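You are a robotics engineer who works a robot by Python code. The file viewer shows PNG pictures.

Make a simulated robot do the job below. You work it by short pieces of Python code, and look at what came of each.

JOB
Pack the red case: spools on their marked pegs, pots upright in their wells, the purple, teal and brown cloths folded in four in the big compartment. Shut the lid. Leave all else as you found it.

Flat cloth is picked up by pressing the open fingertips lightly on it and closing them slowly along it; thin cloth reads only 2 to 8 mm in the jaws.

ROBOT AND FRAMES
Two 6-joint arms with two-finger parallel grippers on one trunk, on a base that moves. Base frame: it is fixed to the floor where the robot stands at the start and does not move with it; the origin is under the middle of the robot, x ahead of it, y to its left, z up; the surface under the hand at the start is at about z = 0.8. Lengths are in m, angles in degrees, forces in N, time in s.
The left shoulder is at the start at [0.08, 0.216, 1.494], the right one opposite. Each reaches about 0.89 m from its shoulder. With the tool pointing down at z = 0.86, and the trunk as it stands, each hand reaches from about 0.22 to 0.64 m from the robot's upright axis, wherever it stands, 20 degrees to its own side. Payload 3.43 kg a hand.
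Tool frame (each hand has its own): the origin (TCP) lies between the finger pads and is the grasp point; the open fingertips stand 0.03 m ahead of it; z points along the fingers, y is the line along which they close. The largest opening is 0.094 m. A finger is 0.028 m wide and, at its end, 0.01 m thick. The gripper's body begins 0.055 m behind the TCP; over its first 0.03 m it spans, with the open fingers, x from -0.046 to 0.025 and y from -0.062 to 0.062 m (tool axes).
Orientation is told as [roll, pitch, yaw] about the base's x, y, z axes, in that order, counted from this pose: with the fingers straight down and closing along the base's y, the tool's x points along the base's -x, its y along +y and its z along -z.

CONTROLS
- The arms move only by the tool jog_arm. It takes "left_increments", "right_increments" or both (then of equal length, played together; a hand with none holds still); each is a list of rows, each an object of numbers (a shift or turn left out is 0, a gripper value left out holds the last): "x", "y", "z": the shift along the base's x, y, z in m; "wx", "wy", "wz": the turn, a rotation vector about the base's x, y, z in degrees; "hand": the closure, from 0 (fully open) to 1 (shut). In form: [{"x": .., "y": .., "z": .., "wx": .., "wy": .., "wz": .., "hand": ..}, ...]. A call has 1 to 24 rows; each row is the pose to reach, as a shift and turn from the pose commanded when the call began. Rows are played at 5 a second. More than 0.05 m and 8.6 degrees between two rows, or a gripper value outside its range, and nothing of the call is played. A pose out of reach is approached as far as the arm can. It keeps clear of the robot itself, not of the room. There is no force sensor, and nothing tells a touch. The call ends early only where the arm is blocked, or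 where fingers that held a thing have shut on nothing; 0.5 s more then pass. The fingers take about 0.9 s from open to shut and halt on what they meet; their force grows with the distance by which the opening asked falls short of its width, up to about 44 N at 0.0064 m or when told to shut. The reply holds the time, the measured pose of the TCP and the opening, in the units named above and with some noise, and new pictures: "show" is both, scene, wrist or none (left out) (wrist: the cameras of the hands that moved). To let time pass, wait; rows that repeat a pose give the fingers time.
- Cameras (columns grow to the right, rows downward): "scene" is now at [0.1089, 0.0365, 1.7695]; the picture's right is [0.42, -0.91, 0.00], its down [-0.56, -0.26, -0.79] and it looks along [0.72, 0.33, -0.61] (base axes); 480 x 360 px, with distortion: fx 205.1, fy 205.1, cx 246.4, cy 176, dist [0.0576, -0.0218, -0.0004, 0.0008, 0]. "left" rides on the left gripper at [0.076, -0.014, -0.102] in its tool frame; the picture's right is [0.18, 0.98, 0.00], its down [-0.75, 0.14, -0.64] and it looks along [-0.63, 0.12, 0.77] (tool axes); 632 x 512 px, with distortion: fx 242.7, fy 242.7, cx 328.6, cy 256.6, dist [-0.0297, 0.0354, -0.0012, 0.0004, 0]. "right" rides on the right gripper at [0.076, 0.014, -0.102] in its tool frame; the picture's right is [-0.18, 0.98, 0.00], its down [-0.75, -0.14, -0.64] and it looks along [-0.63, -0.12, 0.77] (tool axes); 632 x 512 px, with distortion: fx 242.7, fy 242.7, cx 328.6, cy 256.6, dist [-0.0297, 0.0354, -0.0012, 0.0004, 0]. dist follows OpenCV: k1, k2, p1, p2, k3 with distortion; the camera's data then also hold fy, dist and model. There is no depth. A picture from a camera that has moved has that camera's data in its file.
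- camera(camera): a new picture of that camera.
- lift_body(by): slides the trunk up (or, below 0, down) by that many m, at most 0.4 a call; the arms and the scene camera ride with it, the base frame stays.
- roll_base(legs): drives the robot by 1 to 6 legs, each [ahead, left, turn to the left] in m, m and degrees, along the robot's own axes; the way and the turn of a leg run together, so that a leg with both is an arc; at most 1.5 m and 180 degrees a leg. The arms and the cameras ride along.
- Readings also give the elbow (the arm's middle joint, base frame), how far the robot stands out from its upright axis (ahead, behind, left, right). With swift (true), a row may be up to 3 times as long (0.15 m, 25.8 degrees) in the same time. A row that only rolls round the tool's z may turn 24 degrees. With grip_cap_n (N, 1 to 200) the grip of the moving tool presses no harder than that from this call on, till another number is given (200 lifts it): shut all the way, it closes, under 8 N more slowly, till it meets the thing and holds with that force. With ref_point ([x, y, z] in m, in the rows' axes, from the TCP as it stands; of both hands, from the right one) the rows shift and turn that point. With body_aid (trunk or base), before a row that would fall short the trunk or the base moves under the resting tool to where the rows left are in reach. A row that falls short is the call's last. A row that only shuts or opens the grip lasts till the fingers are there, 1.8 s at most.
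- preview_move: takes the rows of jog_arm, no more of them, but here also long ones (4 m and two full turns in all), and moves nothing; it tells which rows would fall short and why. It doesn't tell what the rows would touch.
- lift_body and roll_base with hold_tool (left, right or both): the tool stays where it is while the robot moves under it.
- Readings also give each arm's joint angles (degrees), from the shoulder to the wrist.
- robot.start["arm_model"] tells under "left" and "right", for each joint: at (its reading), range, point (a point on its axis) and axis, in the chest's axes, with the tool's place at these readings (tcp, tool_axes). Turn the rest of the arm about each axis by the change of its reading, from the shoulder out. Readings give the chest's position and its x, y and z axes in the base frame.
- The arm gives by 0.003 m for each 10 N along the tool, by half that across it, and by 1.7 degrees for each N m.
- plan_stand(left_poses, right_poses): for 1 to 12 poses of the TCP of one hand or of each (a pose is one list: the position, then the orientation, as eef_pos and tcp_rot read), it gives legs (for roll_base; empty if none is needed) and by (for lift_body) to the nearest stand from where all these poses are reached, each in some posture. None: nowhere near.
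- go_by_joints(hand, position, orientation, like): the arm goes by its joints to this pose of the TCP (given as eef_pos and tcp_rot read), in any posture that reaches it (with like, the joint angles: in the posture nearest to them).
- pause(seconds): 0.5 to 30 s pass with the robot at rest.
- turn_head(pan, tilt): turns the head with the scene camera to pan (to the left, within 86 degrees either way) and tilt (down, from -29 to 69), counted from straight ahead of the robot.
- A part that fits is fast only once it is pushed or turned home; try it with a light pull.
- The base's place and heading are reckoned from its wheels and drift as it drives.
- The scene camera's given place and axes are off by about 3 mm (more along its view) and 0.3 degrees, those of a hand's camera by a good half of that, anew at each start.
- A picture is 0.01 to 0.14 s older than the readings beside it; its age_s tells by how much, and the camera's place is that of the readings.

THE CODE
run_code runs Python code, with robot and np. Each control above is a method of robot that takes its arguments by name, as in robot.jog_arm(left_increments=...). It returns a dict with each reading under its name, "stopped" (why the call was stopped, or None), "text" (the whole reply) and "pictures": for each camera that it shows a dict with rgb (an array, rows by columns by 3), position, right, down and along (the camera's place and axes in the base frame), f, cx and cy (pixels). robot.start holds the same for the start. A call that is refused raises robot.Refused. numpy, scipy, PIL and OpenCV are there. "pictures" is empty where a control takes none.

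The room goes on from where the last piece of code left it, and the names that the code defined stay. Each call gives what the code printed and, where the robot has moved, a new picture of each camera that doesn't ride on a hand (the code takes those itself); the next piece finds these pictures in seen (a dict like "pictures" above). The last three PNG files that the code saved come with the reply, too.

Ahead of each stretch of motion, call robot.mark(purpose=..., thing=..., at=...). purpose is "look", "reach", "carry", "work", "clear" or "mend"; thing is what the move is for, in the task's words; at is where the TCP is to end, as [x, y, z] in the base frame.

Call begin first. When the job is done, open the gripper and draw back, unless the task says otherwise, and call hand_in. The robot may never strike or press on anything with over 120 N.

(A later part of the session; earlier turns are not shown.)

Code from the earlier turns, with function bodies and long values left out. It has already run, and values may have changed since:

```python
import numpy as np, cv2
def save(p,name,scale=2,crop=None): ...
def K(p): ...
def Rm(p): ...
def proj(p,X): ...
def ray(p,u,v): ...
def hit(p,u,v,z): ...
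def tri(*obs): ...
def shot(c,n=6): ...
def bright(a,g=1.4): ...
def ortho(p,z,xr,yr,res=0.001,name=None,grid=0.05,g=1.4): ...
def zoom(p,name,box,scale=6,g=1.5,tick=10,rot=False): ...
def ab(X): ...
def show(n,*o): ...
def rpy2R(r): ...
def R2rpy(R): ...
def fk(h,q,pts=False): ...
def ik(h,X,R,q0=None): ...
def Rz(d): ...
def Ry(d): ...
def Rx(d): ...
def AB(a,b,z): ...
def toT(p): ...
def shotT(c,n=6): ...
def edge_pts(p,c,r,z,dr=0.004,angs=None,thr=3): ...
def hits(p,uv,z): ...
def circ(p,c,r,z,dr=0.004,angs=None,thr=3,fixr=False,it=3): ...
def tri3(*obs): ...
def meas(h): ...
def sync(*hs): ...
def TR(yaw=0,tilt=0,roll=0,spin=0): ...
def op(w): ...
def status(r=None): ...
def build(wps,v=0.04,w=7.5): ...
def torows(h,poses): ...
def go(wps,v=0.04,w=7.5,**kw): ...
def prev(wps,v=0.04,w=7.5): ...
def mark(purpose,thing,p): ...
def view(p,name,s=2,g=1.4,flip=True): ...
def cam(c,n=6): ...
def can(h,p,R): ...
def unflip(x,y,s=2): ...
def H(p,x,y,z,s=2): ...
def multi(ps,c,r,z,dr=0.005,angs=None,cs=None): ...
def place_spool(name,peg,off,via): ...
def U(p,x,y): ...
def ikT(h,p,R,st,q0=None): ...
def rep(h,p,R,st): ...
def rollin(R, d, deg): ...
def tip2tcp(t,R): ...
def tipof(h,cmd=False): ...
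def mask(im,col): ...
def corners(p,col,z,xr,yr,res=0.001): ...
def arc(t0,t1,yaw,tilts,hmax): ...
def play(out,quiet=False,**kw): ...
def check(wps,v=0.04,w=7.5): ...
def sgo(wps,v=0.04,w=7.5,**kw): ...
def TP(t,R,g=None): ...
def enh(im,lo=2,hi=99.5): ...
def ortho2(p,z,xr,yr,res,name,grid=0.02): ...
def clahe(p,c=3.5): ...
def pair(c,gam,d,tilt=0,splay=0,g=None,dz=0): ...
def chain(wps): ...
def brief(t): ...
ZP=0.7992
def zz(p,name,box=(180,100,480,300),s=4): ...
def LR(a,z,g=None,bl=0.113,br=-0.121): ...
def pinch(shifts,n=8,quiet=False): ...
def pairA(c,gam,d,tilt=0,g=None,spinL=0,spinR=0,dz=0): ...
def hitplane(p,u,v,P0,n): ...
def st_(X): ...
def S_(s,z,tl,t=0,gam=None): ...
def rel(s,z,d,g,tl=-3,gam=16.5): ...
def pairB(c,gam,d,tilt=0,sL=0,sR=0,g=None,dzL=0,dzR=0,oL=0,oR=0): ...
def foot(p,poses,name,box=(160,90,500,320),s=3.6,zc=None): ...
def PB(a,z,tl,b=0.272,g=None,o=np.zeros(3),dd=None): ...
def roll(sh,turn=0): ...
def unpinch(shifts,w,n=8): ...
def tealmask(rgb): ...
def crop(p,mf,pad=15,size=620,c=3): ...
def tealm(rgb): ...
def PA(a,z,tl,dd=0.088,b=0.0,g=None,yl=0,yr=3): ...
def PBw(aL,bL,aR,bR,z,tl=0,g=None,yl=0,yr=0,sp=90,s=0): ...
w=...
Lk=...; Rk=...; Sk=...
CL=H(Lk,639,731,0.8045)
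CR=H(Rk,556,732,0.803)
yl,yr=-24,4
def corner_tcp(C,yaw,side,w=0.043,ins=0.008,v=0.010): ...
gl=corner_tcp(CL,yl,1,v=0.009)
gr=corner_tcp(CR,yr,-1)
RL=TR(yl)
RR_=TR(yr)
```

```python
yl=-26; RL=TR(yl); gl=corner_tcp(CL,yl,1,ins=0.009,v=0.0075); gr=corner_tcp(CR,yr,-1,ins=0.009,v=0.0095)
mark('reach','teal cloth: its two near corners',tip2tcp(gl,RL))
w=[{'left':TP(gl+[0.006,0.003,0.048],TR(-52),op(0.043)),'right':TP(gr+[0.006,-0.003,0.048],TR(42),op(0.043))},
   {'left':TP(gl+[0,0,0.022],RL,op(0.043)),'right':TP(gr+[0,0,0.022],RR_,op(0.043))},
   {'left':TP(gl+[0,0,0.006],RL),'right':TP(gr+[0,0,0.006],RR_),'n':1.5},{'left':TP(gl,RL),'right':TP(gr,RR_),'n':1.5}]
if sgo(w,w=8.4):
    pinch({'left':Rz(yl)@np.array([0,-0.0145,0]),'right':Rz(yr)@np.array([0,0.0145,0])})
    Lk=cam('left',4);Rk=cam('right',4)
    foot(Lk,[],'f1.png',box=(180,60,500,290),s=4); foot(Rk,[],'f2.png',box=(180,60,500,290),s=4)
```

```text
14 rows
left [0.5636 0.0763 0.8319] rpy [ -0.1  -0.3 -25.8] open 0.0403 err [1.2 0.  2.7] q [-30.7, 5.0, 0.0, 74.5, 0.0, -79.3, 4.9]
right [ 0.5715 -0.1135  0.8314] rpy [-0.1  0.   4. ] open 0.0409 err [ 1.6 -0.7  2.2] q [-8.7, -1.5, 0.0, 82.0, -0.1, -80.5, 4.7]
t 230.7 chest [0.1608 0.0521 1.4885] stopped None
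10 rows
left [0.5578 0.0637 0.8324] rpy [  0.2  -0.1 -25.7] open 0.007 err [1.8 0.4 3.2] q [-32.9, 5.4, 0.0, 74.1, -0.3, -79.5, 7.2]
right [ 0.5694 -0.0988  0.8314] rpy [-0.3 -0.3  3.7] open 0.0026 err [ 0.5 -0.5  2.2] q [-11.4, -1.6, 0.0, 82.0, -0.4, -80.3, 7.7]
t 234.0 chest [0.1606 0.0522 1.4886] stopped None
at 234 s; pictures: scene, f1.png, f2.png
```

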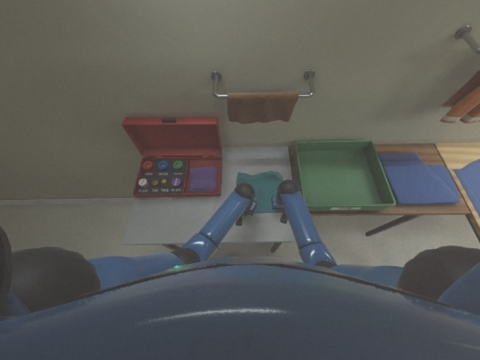

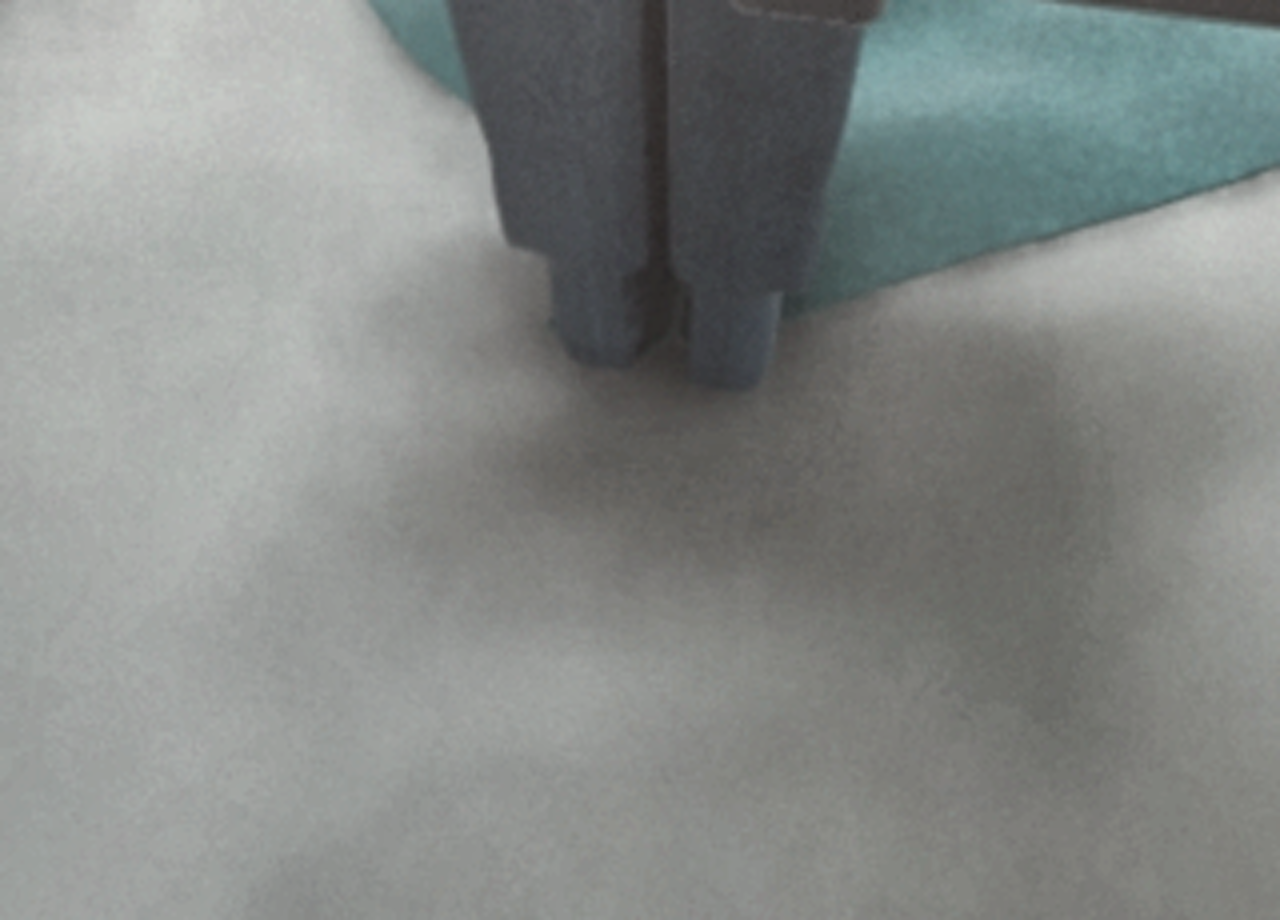

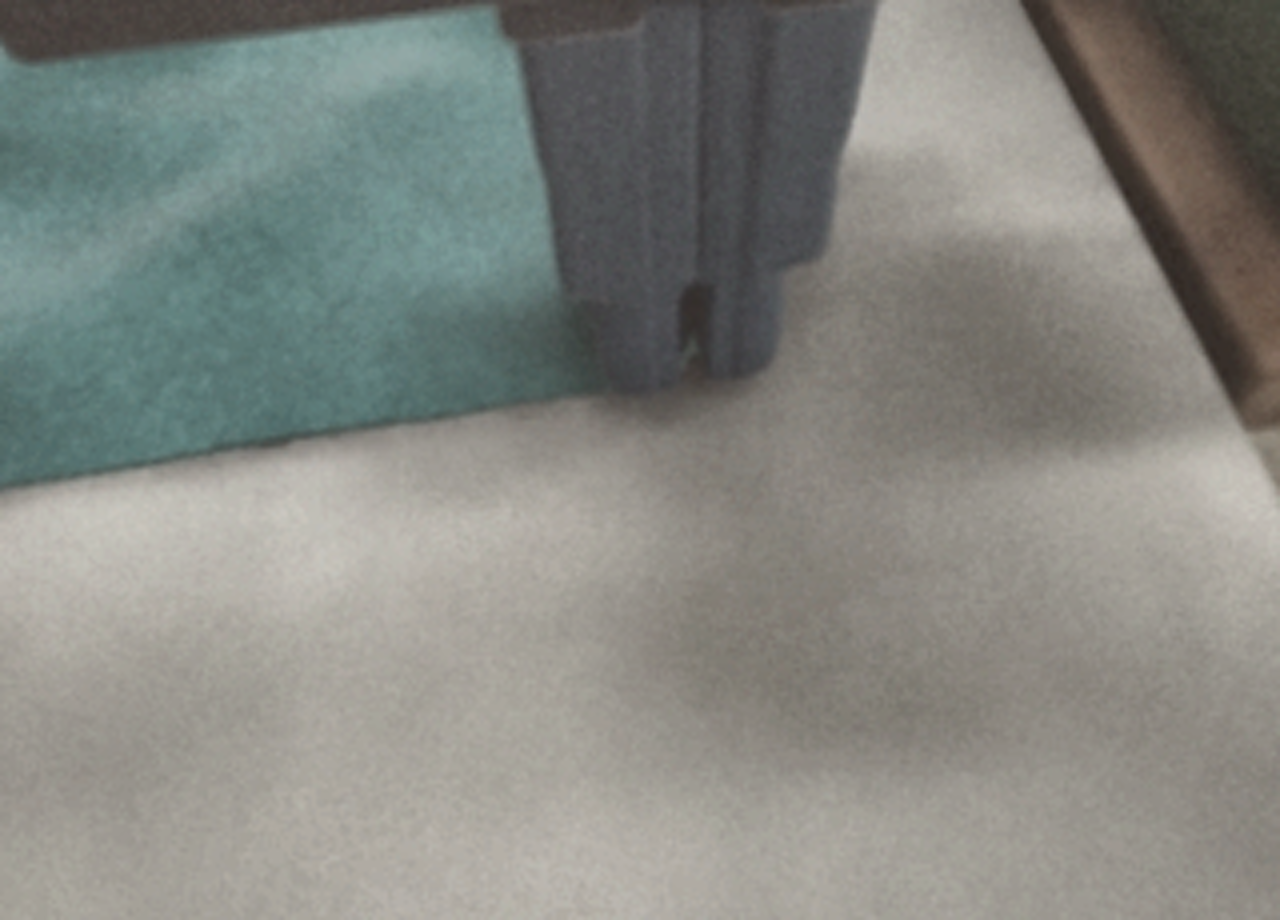

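```python
E=np.array([0.58,-0.01,0]); g1=18; f=Rz(g1)@np.array([1.,0,0]); tt=Rz(g1)@np.array([0,1.,0]); D=0.0835
mark('work','teal cloth: first fold',[0.565,-0.012,1.10])
w=[{'left':TP([0.562,0.066,0.835],TR(-16,3)),'right':TP([0.573,-0.0985,0.835],TR(5,3))},
   pairA([0.585,-0.014,0.92],6,D,13),pairA([0.585,-0.011,1.01],14,D,24),S_(-0.012,1.08,30)]
if sgo(w,v=0.04):
    Lk=cam('left',4);Rk=cam('right',4);Sk=cam('scene',8)
    view(Lk,'L.png');view(Rk,'R.png'); zoom(clahe(Sk,2),'Sz.png',(190,120,330,260),7,1.2,10)
```

```text
9 rows
left [0.5282 0.0601 1.1072] rpy [ -0.2 -30.   17.9] open 0.0032 err [-0.4 -1.   1.2] q [-51.4, -1.5, 0.0, 128.1, -30.1, -111.9, 54.2]
right [ 0.5793 -0.0966  1.1075] rpy [  0.2 -30.2  18. ] open 0.0026 err [-0.8  1.2  1.5] q [-8.2, -11.2, 0.0, 137.7, 5.2, -96.6, -7.9]
t 236.3 chest [0.1606 0.0517 1.4885] stopped None
at 237 s; pictures: scene, L.png, R.png, Sz.png
```

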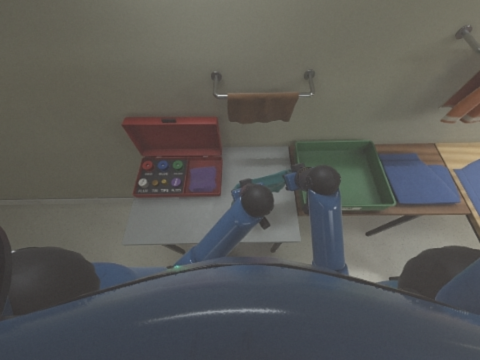

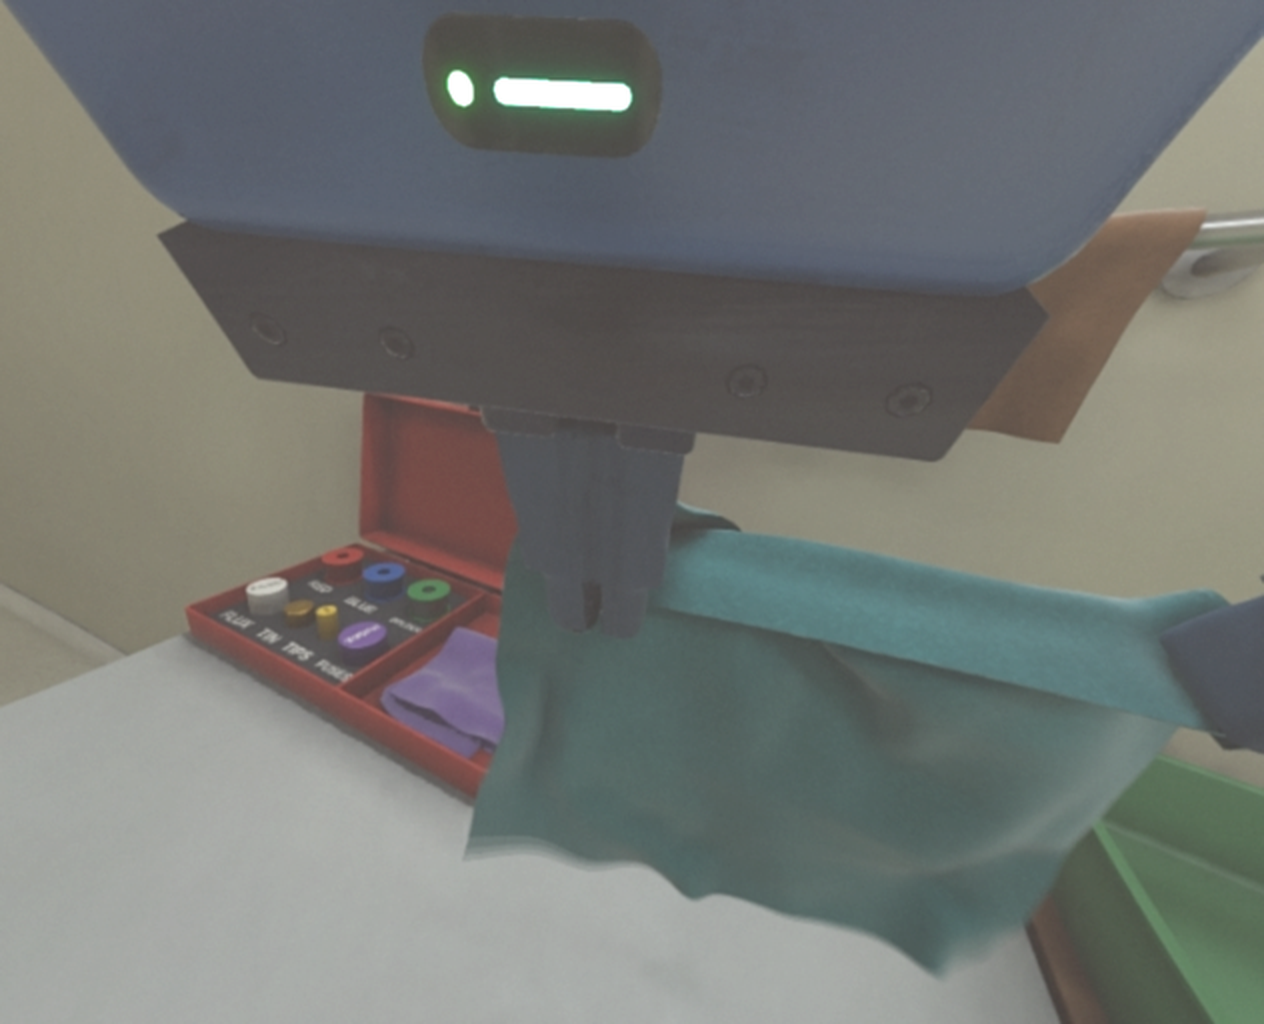

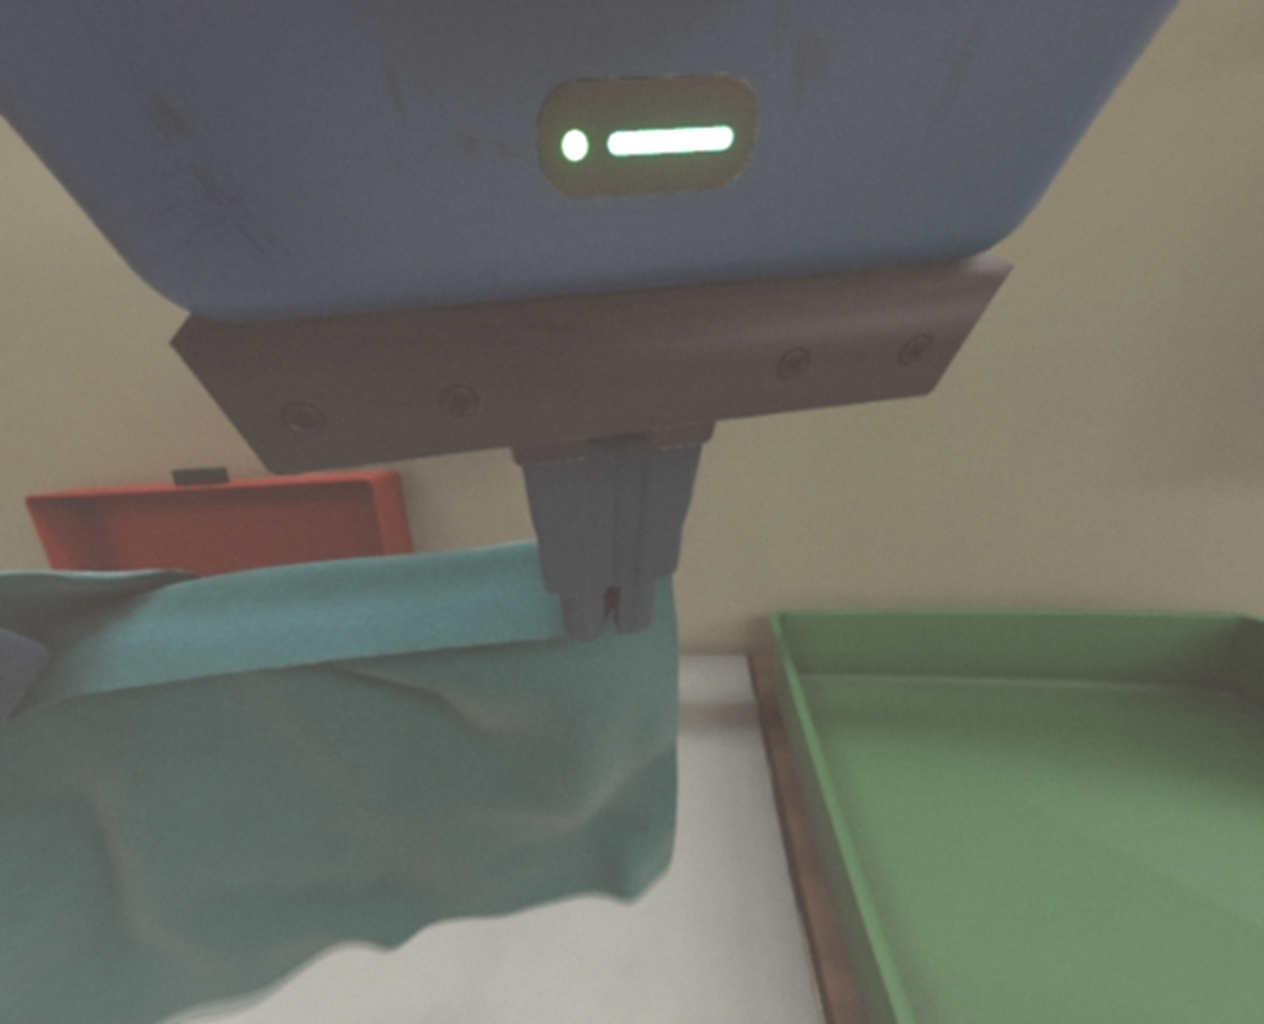

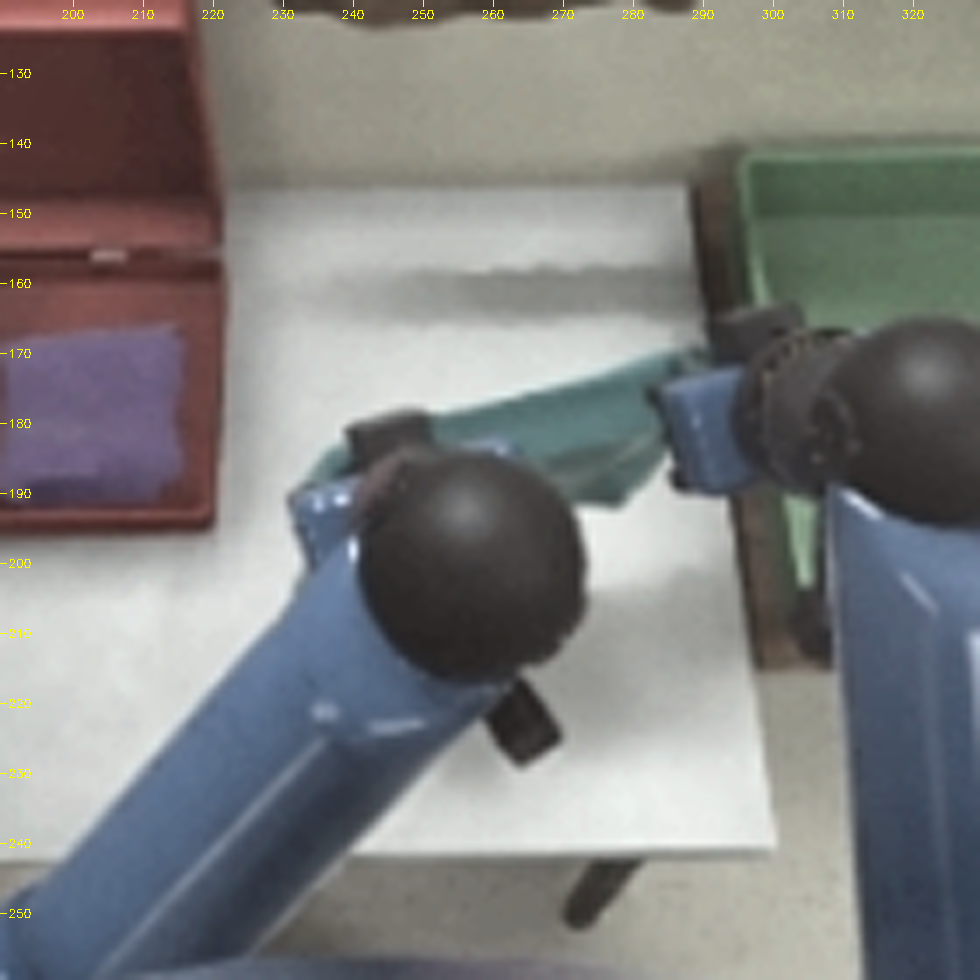

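```python
Lk=cam('left',4);Rk=cam('right',4)
def stz(X): return np.array([(X-E)@f,(X-E)@tt,X[2]]).round(4)
for l_,r_ in [((695,897),(390,948)),((940,975),(632,902)),((1030,920),(672,865)),((640,863),(350,942))]:
    X,e=tri(U(Lk,*l_),U(Rk,*r_)); print(stz(X),np.round(e,4))
for s in (0.0,0.015,0.03): print(stz(hitplane(*U(Lk,465,858),E+s*f,f)))
foot(Lk,[],'f1.png',box=(60,0,460,280),s=3.3); foot(Rk,[],'f2.png',box=(250,0,632,260),s=3.4)
```

```text
[0.0096 0.0272 0.9141] [0.003 0.003]
[ 0.0114 -0.0811  0.9023] [0.0042 0.0042]
[ 0.0007 -0.0968  0.9508] [0.0113 0.0113]
[0.0267 0.0529 0.9004] [0.0043 0.0043]
[-0.      0.1341  0.9248]
[0.015  0.141  0.9004]
[0.03   0.1479 0.876 ]
at 238 s; pictures: f1.png, f2.png
```

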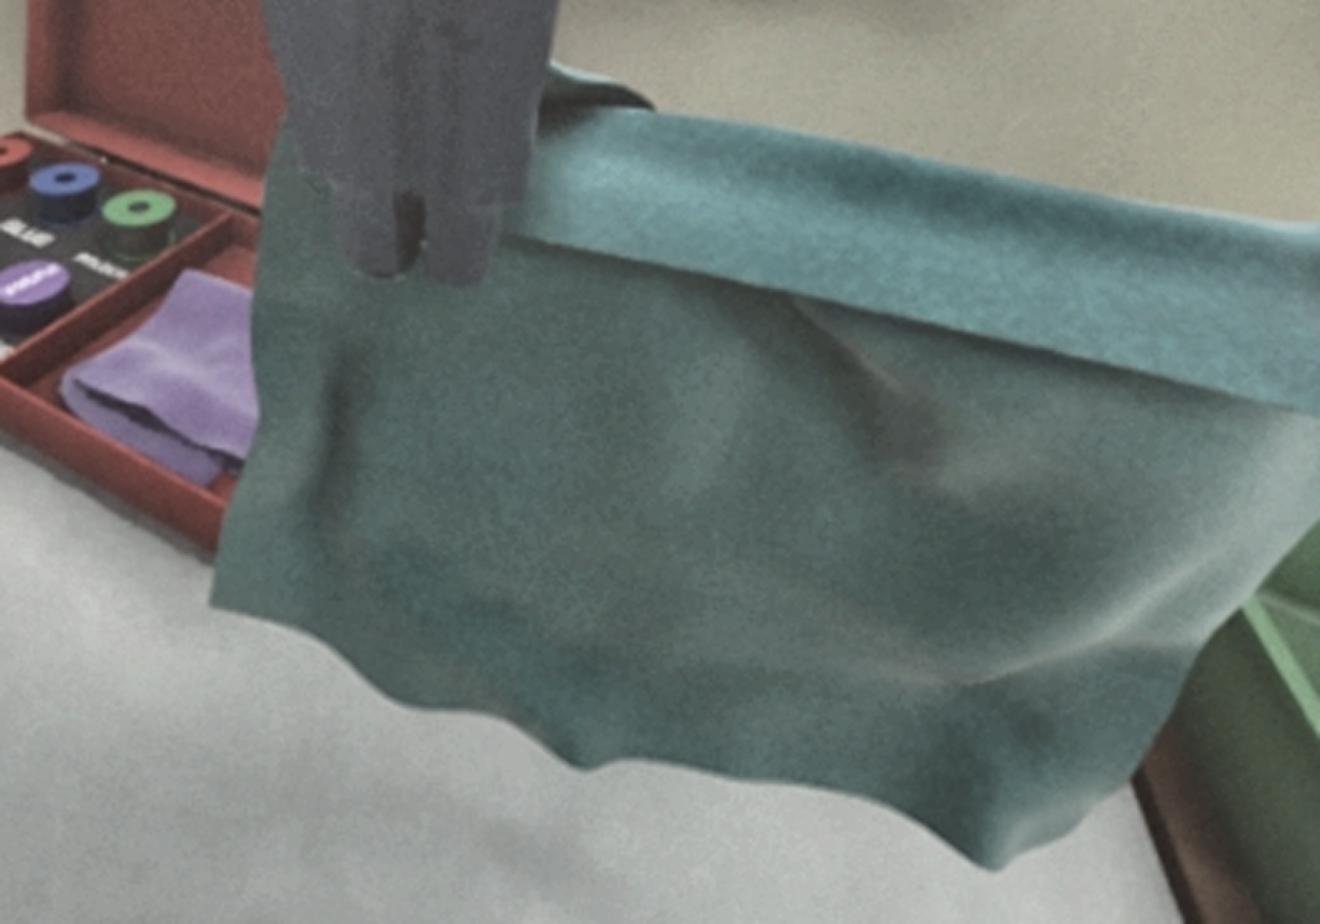

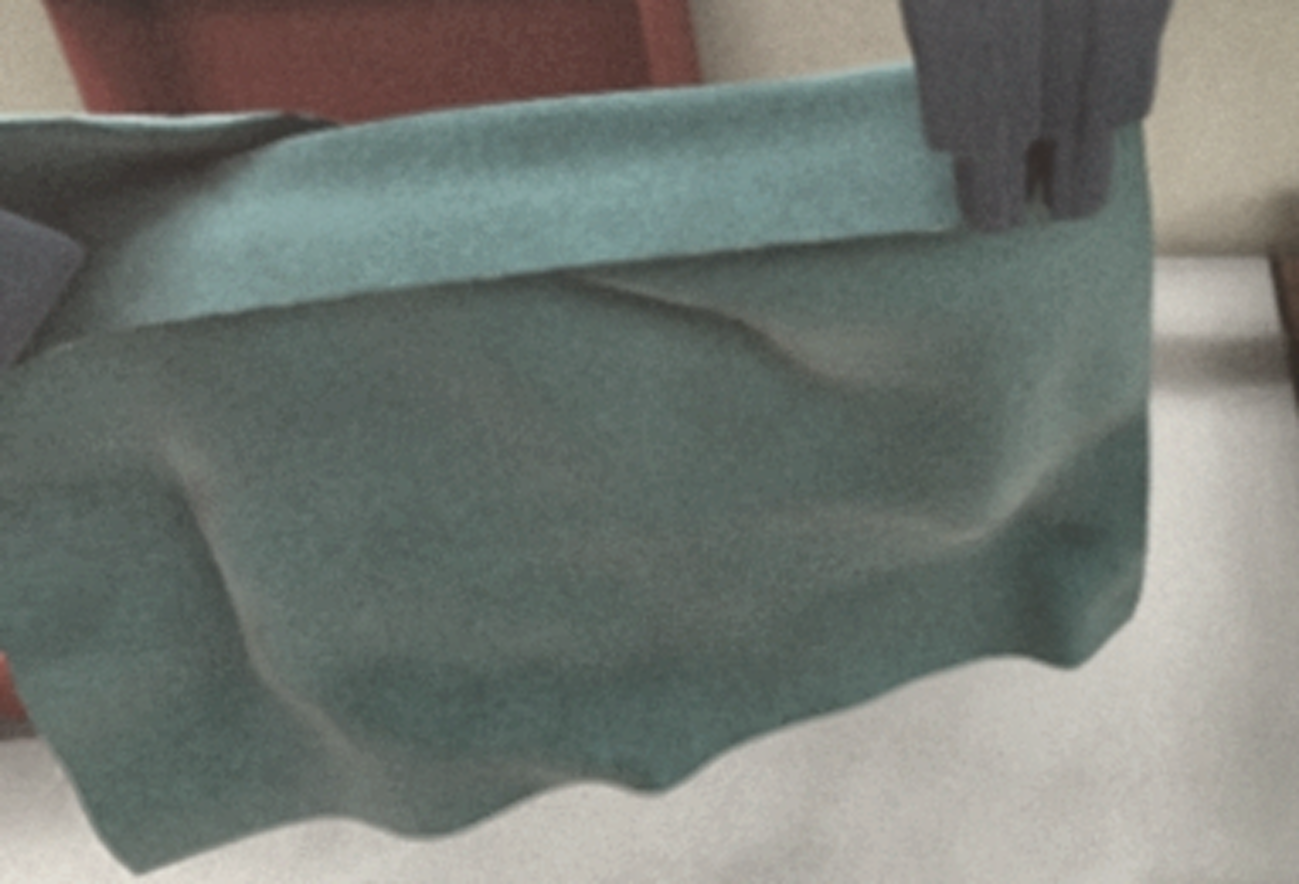

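```python
D=0.084
w=[S_(-0.035,1.02,27),S_(-0.008,0.985,25),S_(0.052,0.937,19),S_(0.108,0.885,12)]
if sgo(w,v=0.03):
    Lk=cam('left',4);Rk=cam('right',4);Sk=cam('scene',8)
    view(Lk,'L.png');view(Rk,'R.png'); ortho2(Sk,0.804,(0.45,0.80),(-0.17,0.2),0.0004,'oS.png')
```

```text
9 rows
left [0.6526 0.0996 0.9154] rpy [ -0.5 -12.3  17.9] open 0.0032 err [ 1.8 -1.7  1.1] q [-26.0, 8.6, 0.0, 84.6, -8.2, -83.9, 44.1]
right [ 0.7038 -0.0576  0.916 ] rpy [  0.5 -12.2  18.2] open 0.0026 err [1.1 0.8 1.7] q [-12.2, 12.0, 0.0, 80.2, 1.8, -80.1, -6.2]
t 240.7 chest [0.1628 0.0523 1.4885] stopped None
at 241 s; pictures: scene, L.png, R.png, oS.png
```

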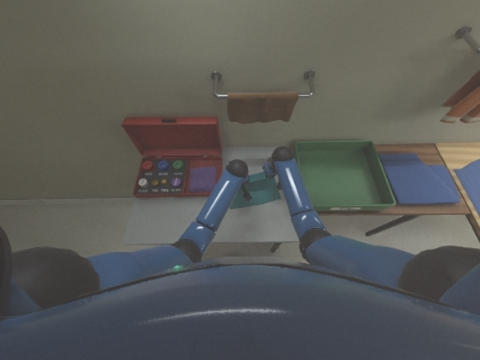

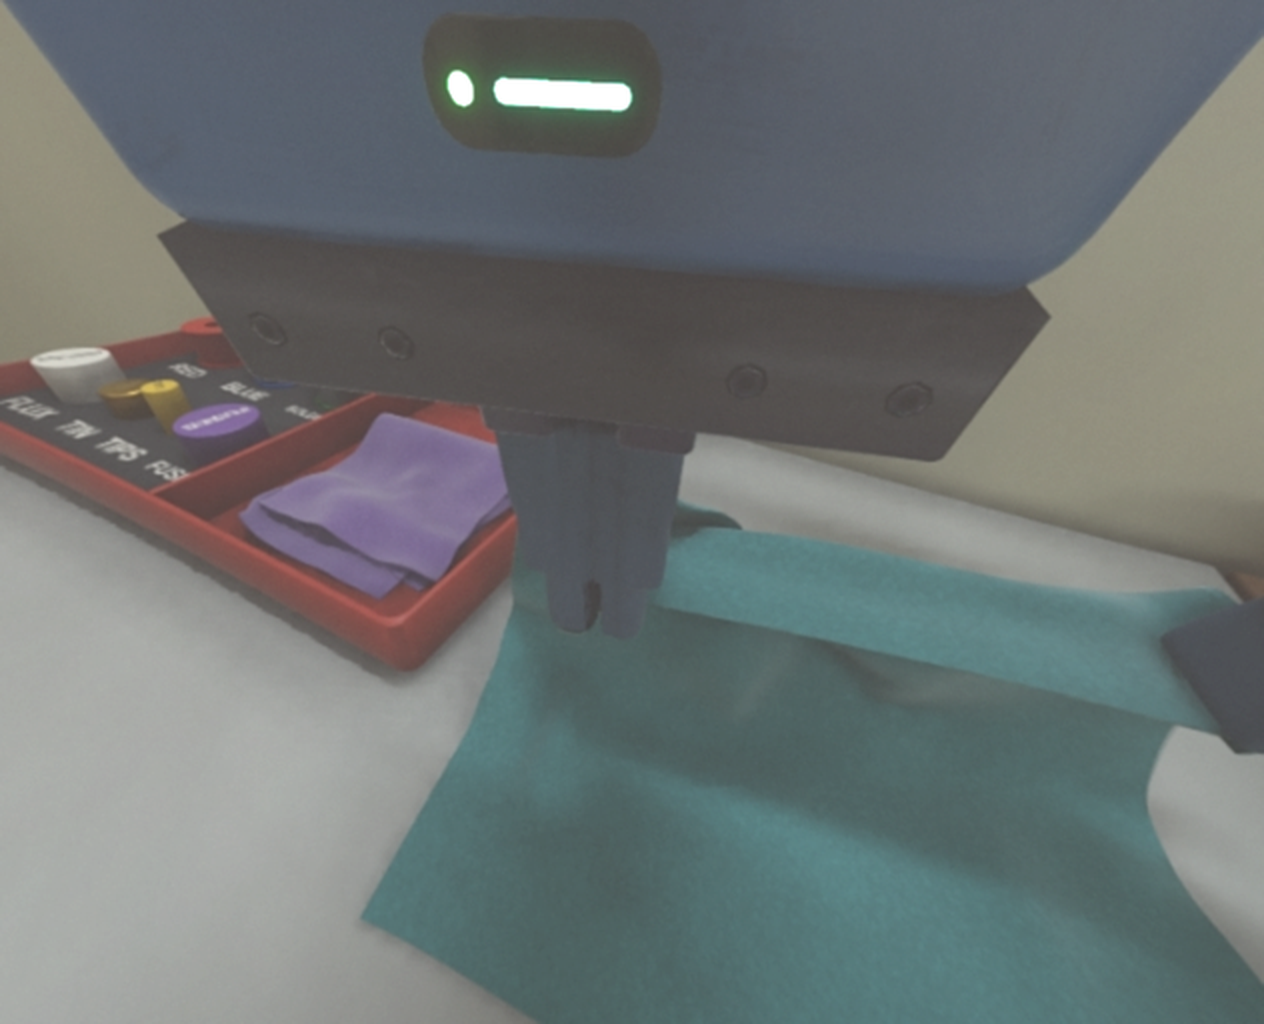

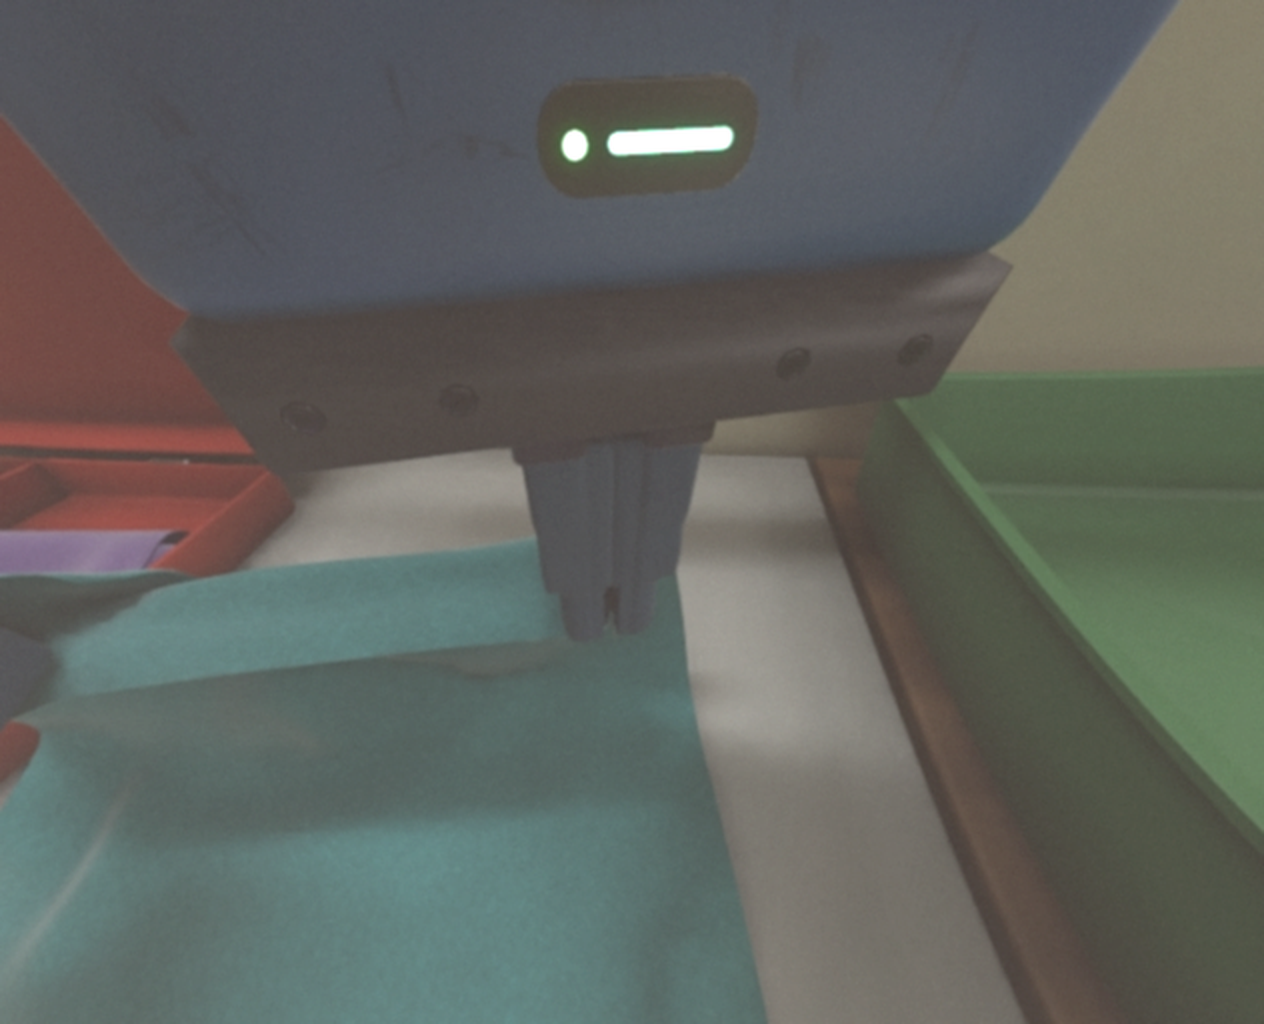

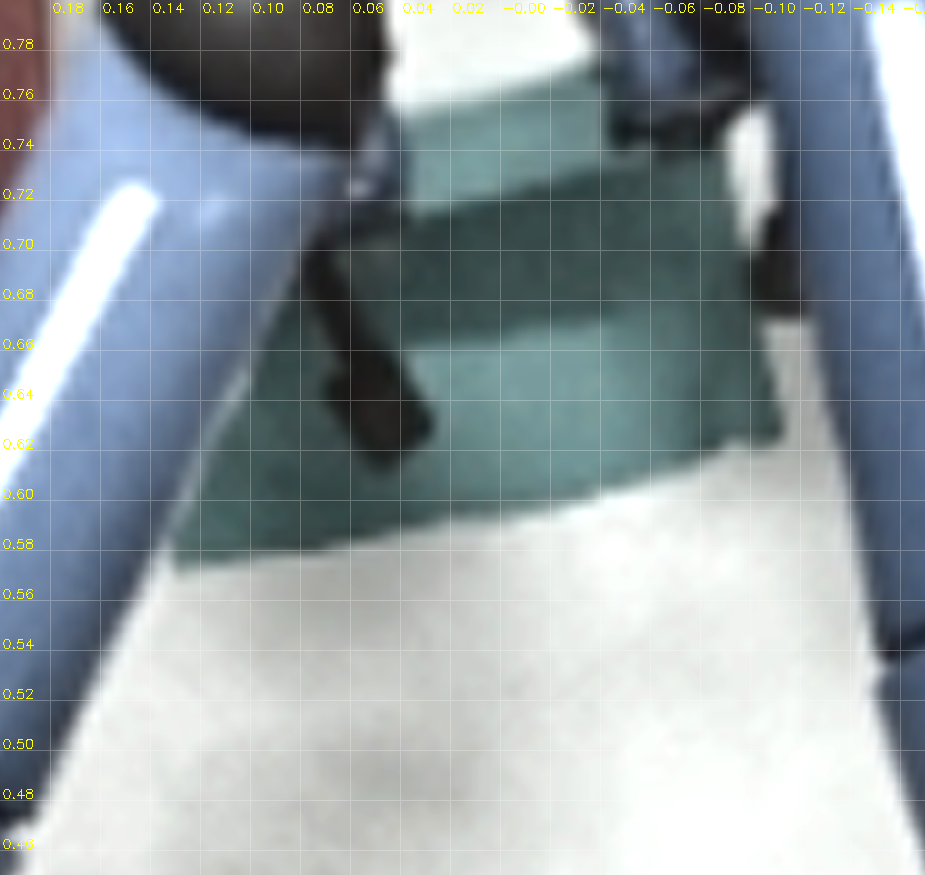

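```python
c1=H(Lk,362,917,0.8045); c2=H(Lk,540,1022,0.8045); print(c1,stz(c1),stz(c2))
for q in [(0.571,0.13),(0.592,0.02),(0.61,-0.06),(0.624,-0.113)]: print(stz(np.array([*q,0.804])))
print([stz(H(Rk,*q,0.803)) for q in [(770,1020),(735,880),(700,740)]],[stz(H(Lk,*q,0.8045)) for q in [(410,830),(460,745)]])
# held edge relative to the tips
for l_,r_ in [((1000,683),(400,657))]: pass
zt=0.885
print('edge L',stz(H(Lk,660,609,zt-0.001)),'edge R',stz(H(Rk,555,640,zt-0.001)), stz(tipof('left')),stz(tipof('right')))
```

```text
[0.5701 0.1343 0.8045] [0.0352 0.1403 0.8045] [0.0242 0.0802 0.8045]
[0.0347 0.1359 0.804 ]
[0.0207 0.0248 0.804 ]
[ 0.0131 -0.0568  0.804 ]
[ 0.01   -0.1116  0.804 ]
[array([ 0.0179, -0.1101,  0.803 ]), array([ 0.0482, -0.1128,  0.803 ]), array([ 0.0952, -0.1167,  0.803 ])] [array([0.0589, 0.1375, 0.8045]), array([0.09  , 0.1327, 0.8045])]
edge L [0.1076 0.0637 0.884 ] edge R [ 0.0948 -0.0659  0.884 ] [0.1093 0.0815 0.8861] [ 0.1094 -0.0832  0.8867]
at 241 s; pictures: none, as the robot has not moved
```

```python
E=np.array([0.5955,0.011,0]); g1=11.7; f=Rz(g1)@np.array([1.,0,0]); tt=Rz(g1)@np.array([0,1.,0])
print(stz(tipof('left')),stz(tipof('right')))
w=[S_(0.078,0.864,6,-0.002,12),S_(0.052,0.842,0,0.002,7),S_(0.029,0.818,-3,0.005,3.5)]
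mark('work','teal cloth: first fold',E+0.025*f+[0,0,0.832])
if sgo(w,v=0.018):
    Lk=cam('left',4);Rk=cam('right',4);Sk=cam('scene',8)
    view(Lk,'L.png');view(Rk,'R.png'); ortho2(Sk,0.804,(0.45,0.80),(-0.17,0.2),0.0004,'oS.png')
```

```text
[0.0803 0.0756 0.8861] [ 0.0984 -0.0882  0.8867]
6 rows
left [0.6202 0.104  0.8494] rpy [-0.5  2.7  3.4] open 0.0032 err [ 0.9 -1.7  1.4] q [-22.5, 12.3, 0.0, 68.4, 1.6, -82.9, 25.8]
right [ 0.6315 -0.0608  0.8497] rpy [0.5 2.6 3.6] open 0.0026 err [1.9 1.1 1.7] q [-14.3, 10.7, 0.0, 70.6, 0.9, -83.8, 10.5]
t 242.5 chest [0.1616 0.0521 1.4885] stopped None
at 243 s; pictures: scene, L.png, R.png, oS.png
```

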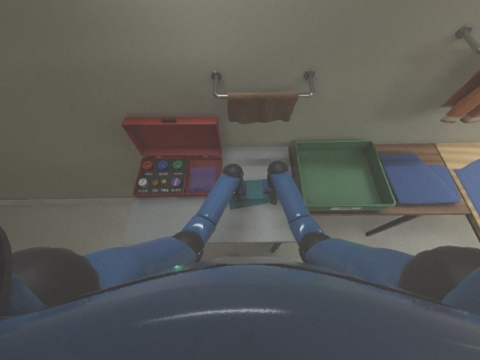

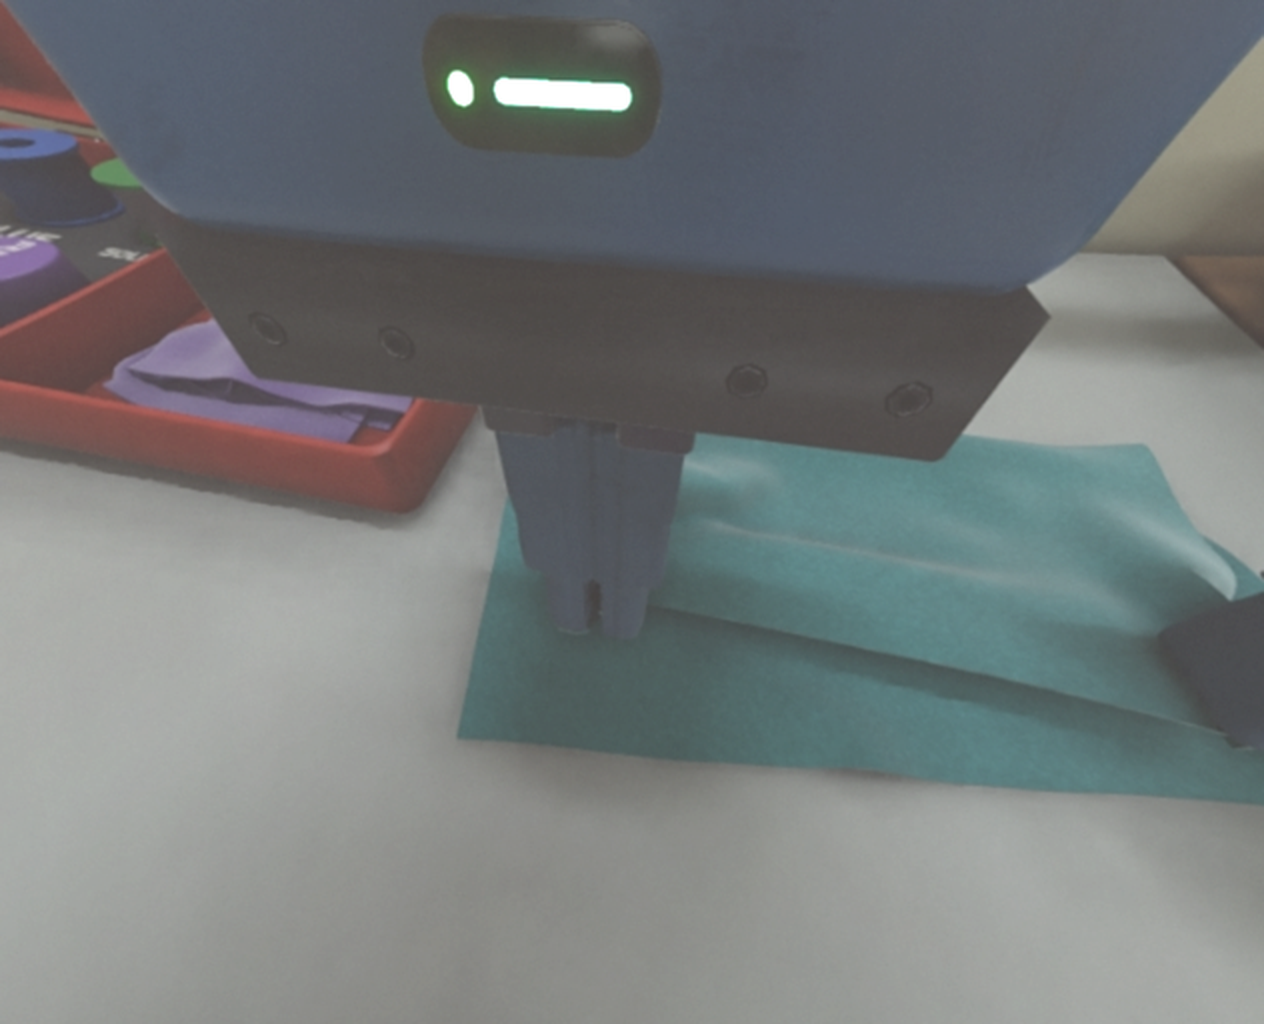

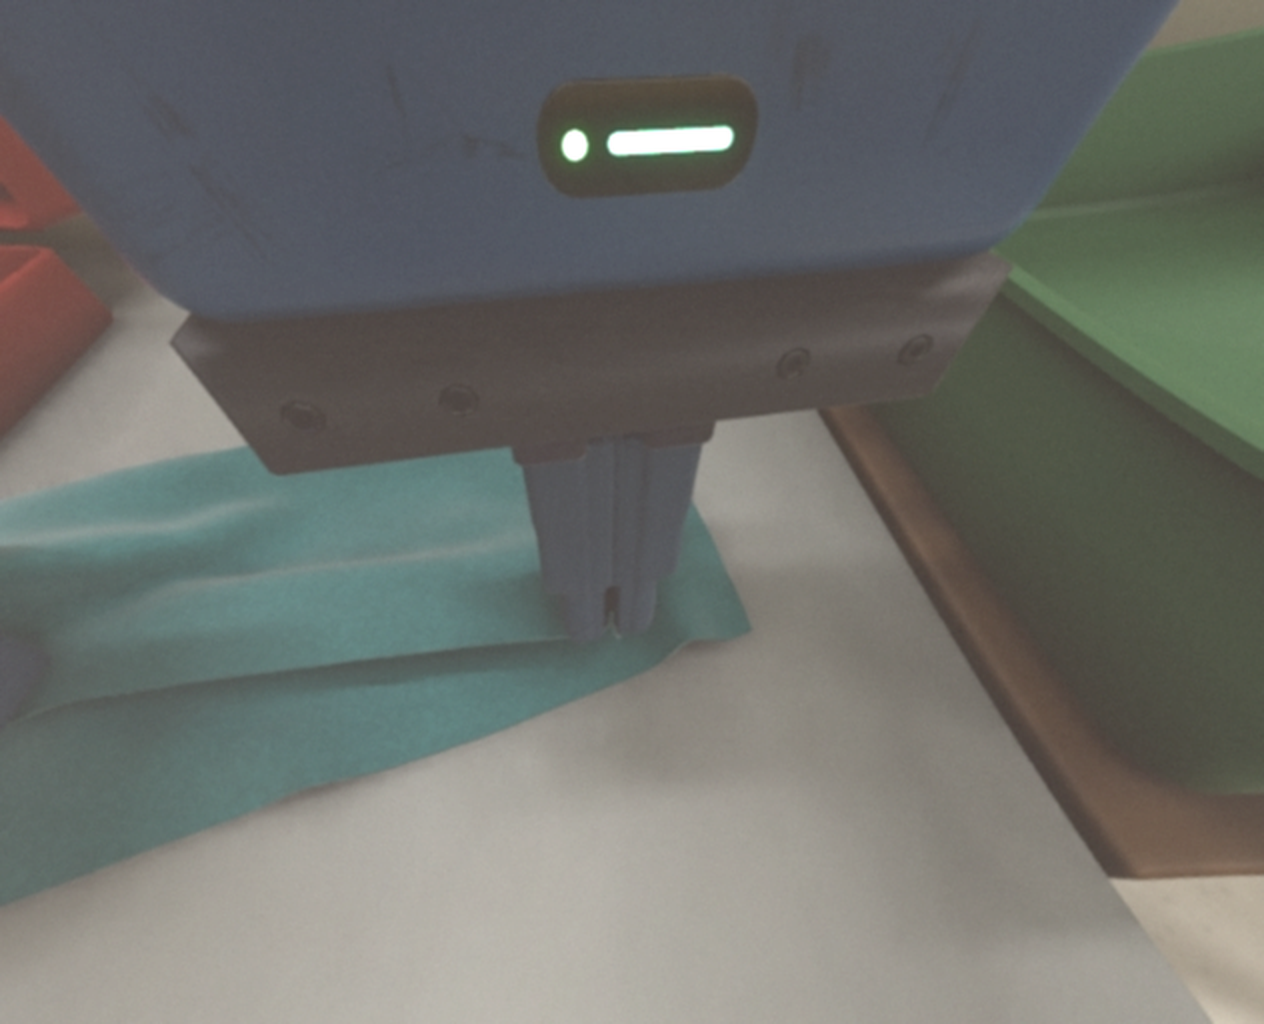

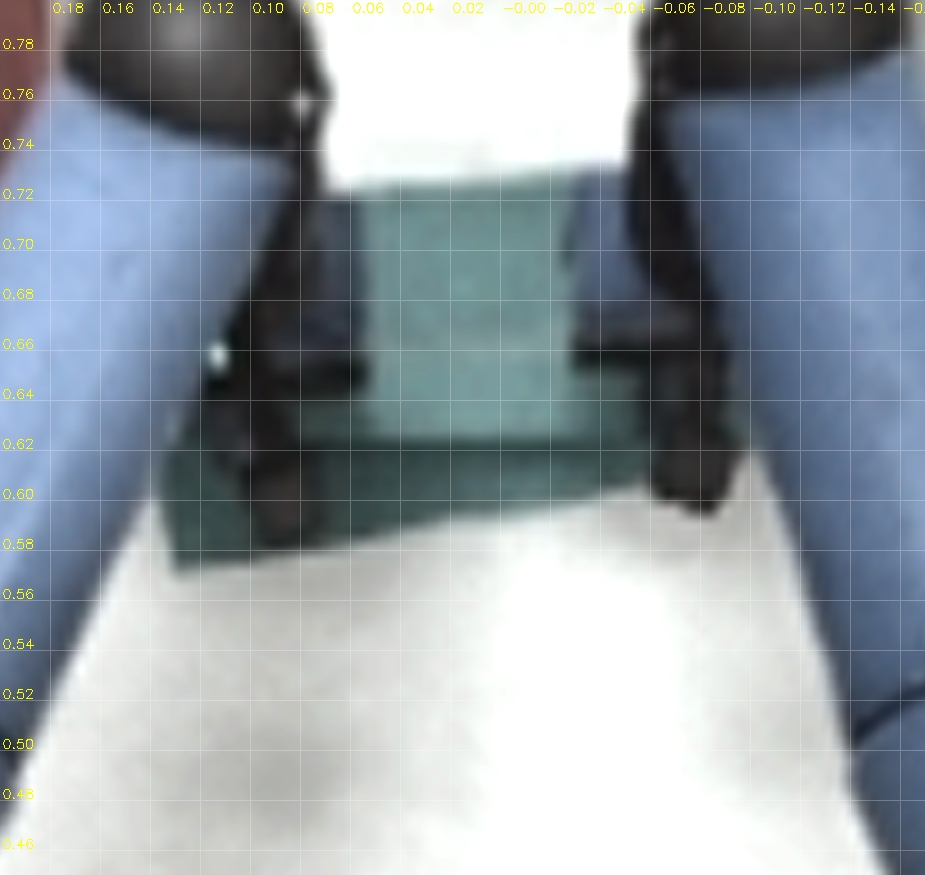

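```python
print('LL',stz(H(Lk,458,738,0.8045)),'LR',stz(H(Rk,750,630,0.803)),stz(H(Rk,600,690,0.803)),'fold R end',stz(H(Lk,1142,445,0.811)),stz(H(Lk,960,437,0.811)),'fold',stz(H(Rk,240,448,0.811)),stz(H(Rk,5,498,0.813)))
zt=0.819
print('edge L',stz(H(Lk,660,607,zt)),'edge R',stz(H(Rk,555,640,zt)), stz(tipof('left')),stz(tipof('right')))
```

```text
LL [0.0008 0.1267 0.8045] LR [-0.0022 -0.1218  0.803 ] [-0.0048 -0.0681  0.803 ] fold R end [ 0.1226 -0.1304  0.811 ] [ 0.1251 -0.0613  0.811 ] fold [0.1351 0.0441 0.811 ] [0.1297 0.1166 0.813 ]
edge L [0.0375 0.0689 0.819 ] edge R [ 0.0086 -0.0587  0.819 ] [0.0417 0.086  0.8194] [ 0.0194 -0.0772  0.8197]
at 243 s; pictures: none, as the robot has not moved
```

```python
w=[dict(S_(0.023,0.807,-1,0.004,3.5),n=1.5),dict(S_(0.0215,0.8012,0,0.004,3.5),n=1.5)]
if sgo(w,v=0.018):
    t3=Rz(3.5)@np.array([0,1.,0])
    play(unpinch({'left':0.0255*t3,'right':-0.0255*t3},0.055,n=7))
    mark('clear','teal cloth',[0.62,0.02,0.89])
    pl,pr=tipof('left',True),tipof('right',True)
    w=[{'left':TP(pl+[0,0,0.02],TR(3.5)),'right':TP(pr+[0,0,0.02],TR(3.5)),'n':1.5},{'left':TP(pl+[0.005,-0.005,0.06],TR(-20)),'right':TP(pr+[0.01,0.02,0.07],TR(6)),'n':2.5}]
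    sgo(w)
    Lk=cam('left',4);Rk=cam('right',4);Sk=cam('scene',8)
    view(Lk,'L.png');view(Rk,'R.png'); ortho2(Sk,0.804,(0.45,0.80),(-0.17,0.2),0.0004,'oS.png')
```

```text
3 rows
left [0.6117 0.1013 0.8334] rpy [-0.2 -0.3  3.2] open 0.0032 err [ 1.1 -1.8  2.2] q [-24.1, 10.3, 0.0, 68.1, 0.1, -78.0, 27.4]
right [ 0.6222 -0.0632  0.8332] rpy [ 0.1 -0.3  3.7] open 0.0026 err [1.4 1.3 2. ] q [-14.7, 8.2, 0.0, 70.8, 0.0, -78.7, 11.0]
t 243.6 chest [0.1613 0.0521 1.4885] stopped None
9 rows
left [0.6095 0.1287 0.8329] rpy [ 0.  -0.2  3.6] open 0.0548 err [0.4 0.1 1.7] q [-20.7, 8.2, 0.0, 70.7, -0.1, -78.8, 24.3]
right [ 0.6232 -0.0909  0.8327] rpy [0.  0.1 3.2] open 0.0554 err [ 0.8 -0.8  1.5] q [-10.8, 7.6, 0.0, 71.5, 0.0, -79.3, 7.6]
t 250.5 chest [0.1611 0.0519 1.4885] stopped None
5 rows
left [0.6147 0.1237 0.8919] rpy [  0.5  -0.1 -20. ] open 0.0548 err [0.6 0.1 0.7] q [-21.3, 7.2, 0.0, 82.9, -0.5, -90.0, 1.4]
right [ 0.6331 -0.0706  0.9023] rpy [-0.1 -0.1  6. ] open 0.0554 err [ 0.6 -0.6  1.1] q [-13.5, 7.4, 0.0, 84.5, -0.2, -91.8, 7.4]
t 252.1 chest [0.1617 0.0519 1.4885] stopped None
at 252 s; pictures: scene, L.png, R.png, oS.png
```

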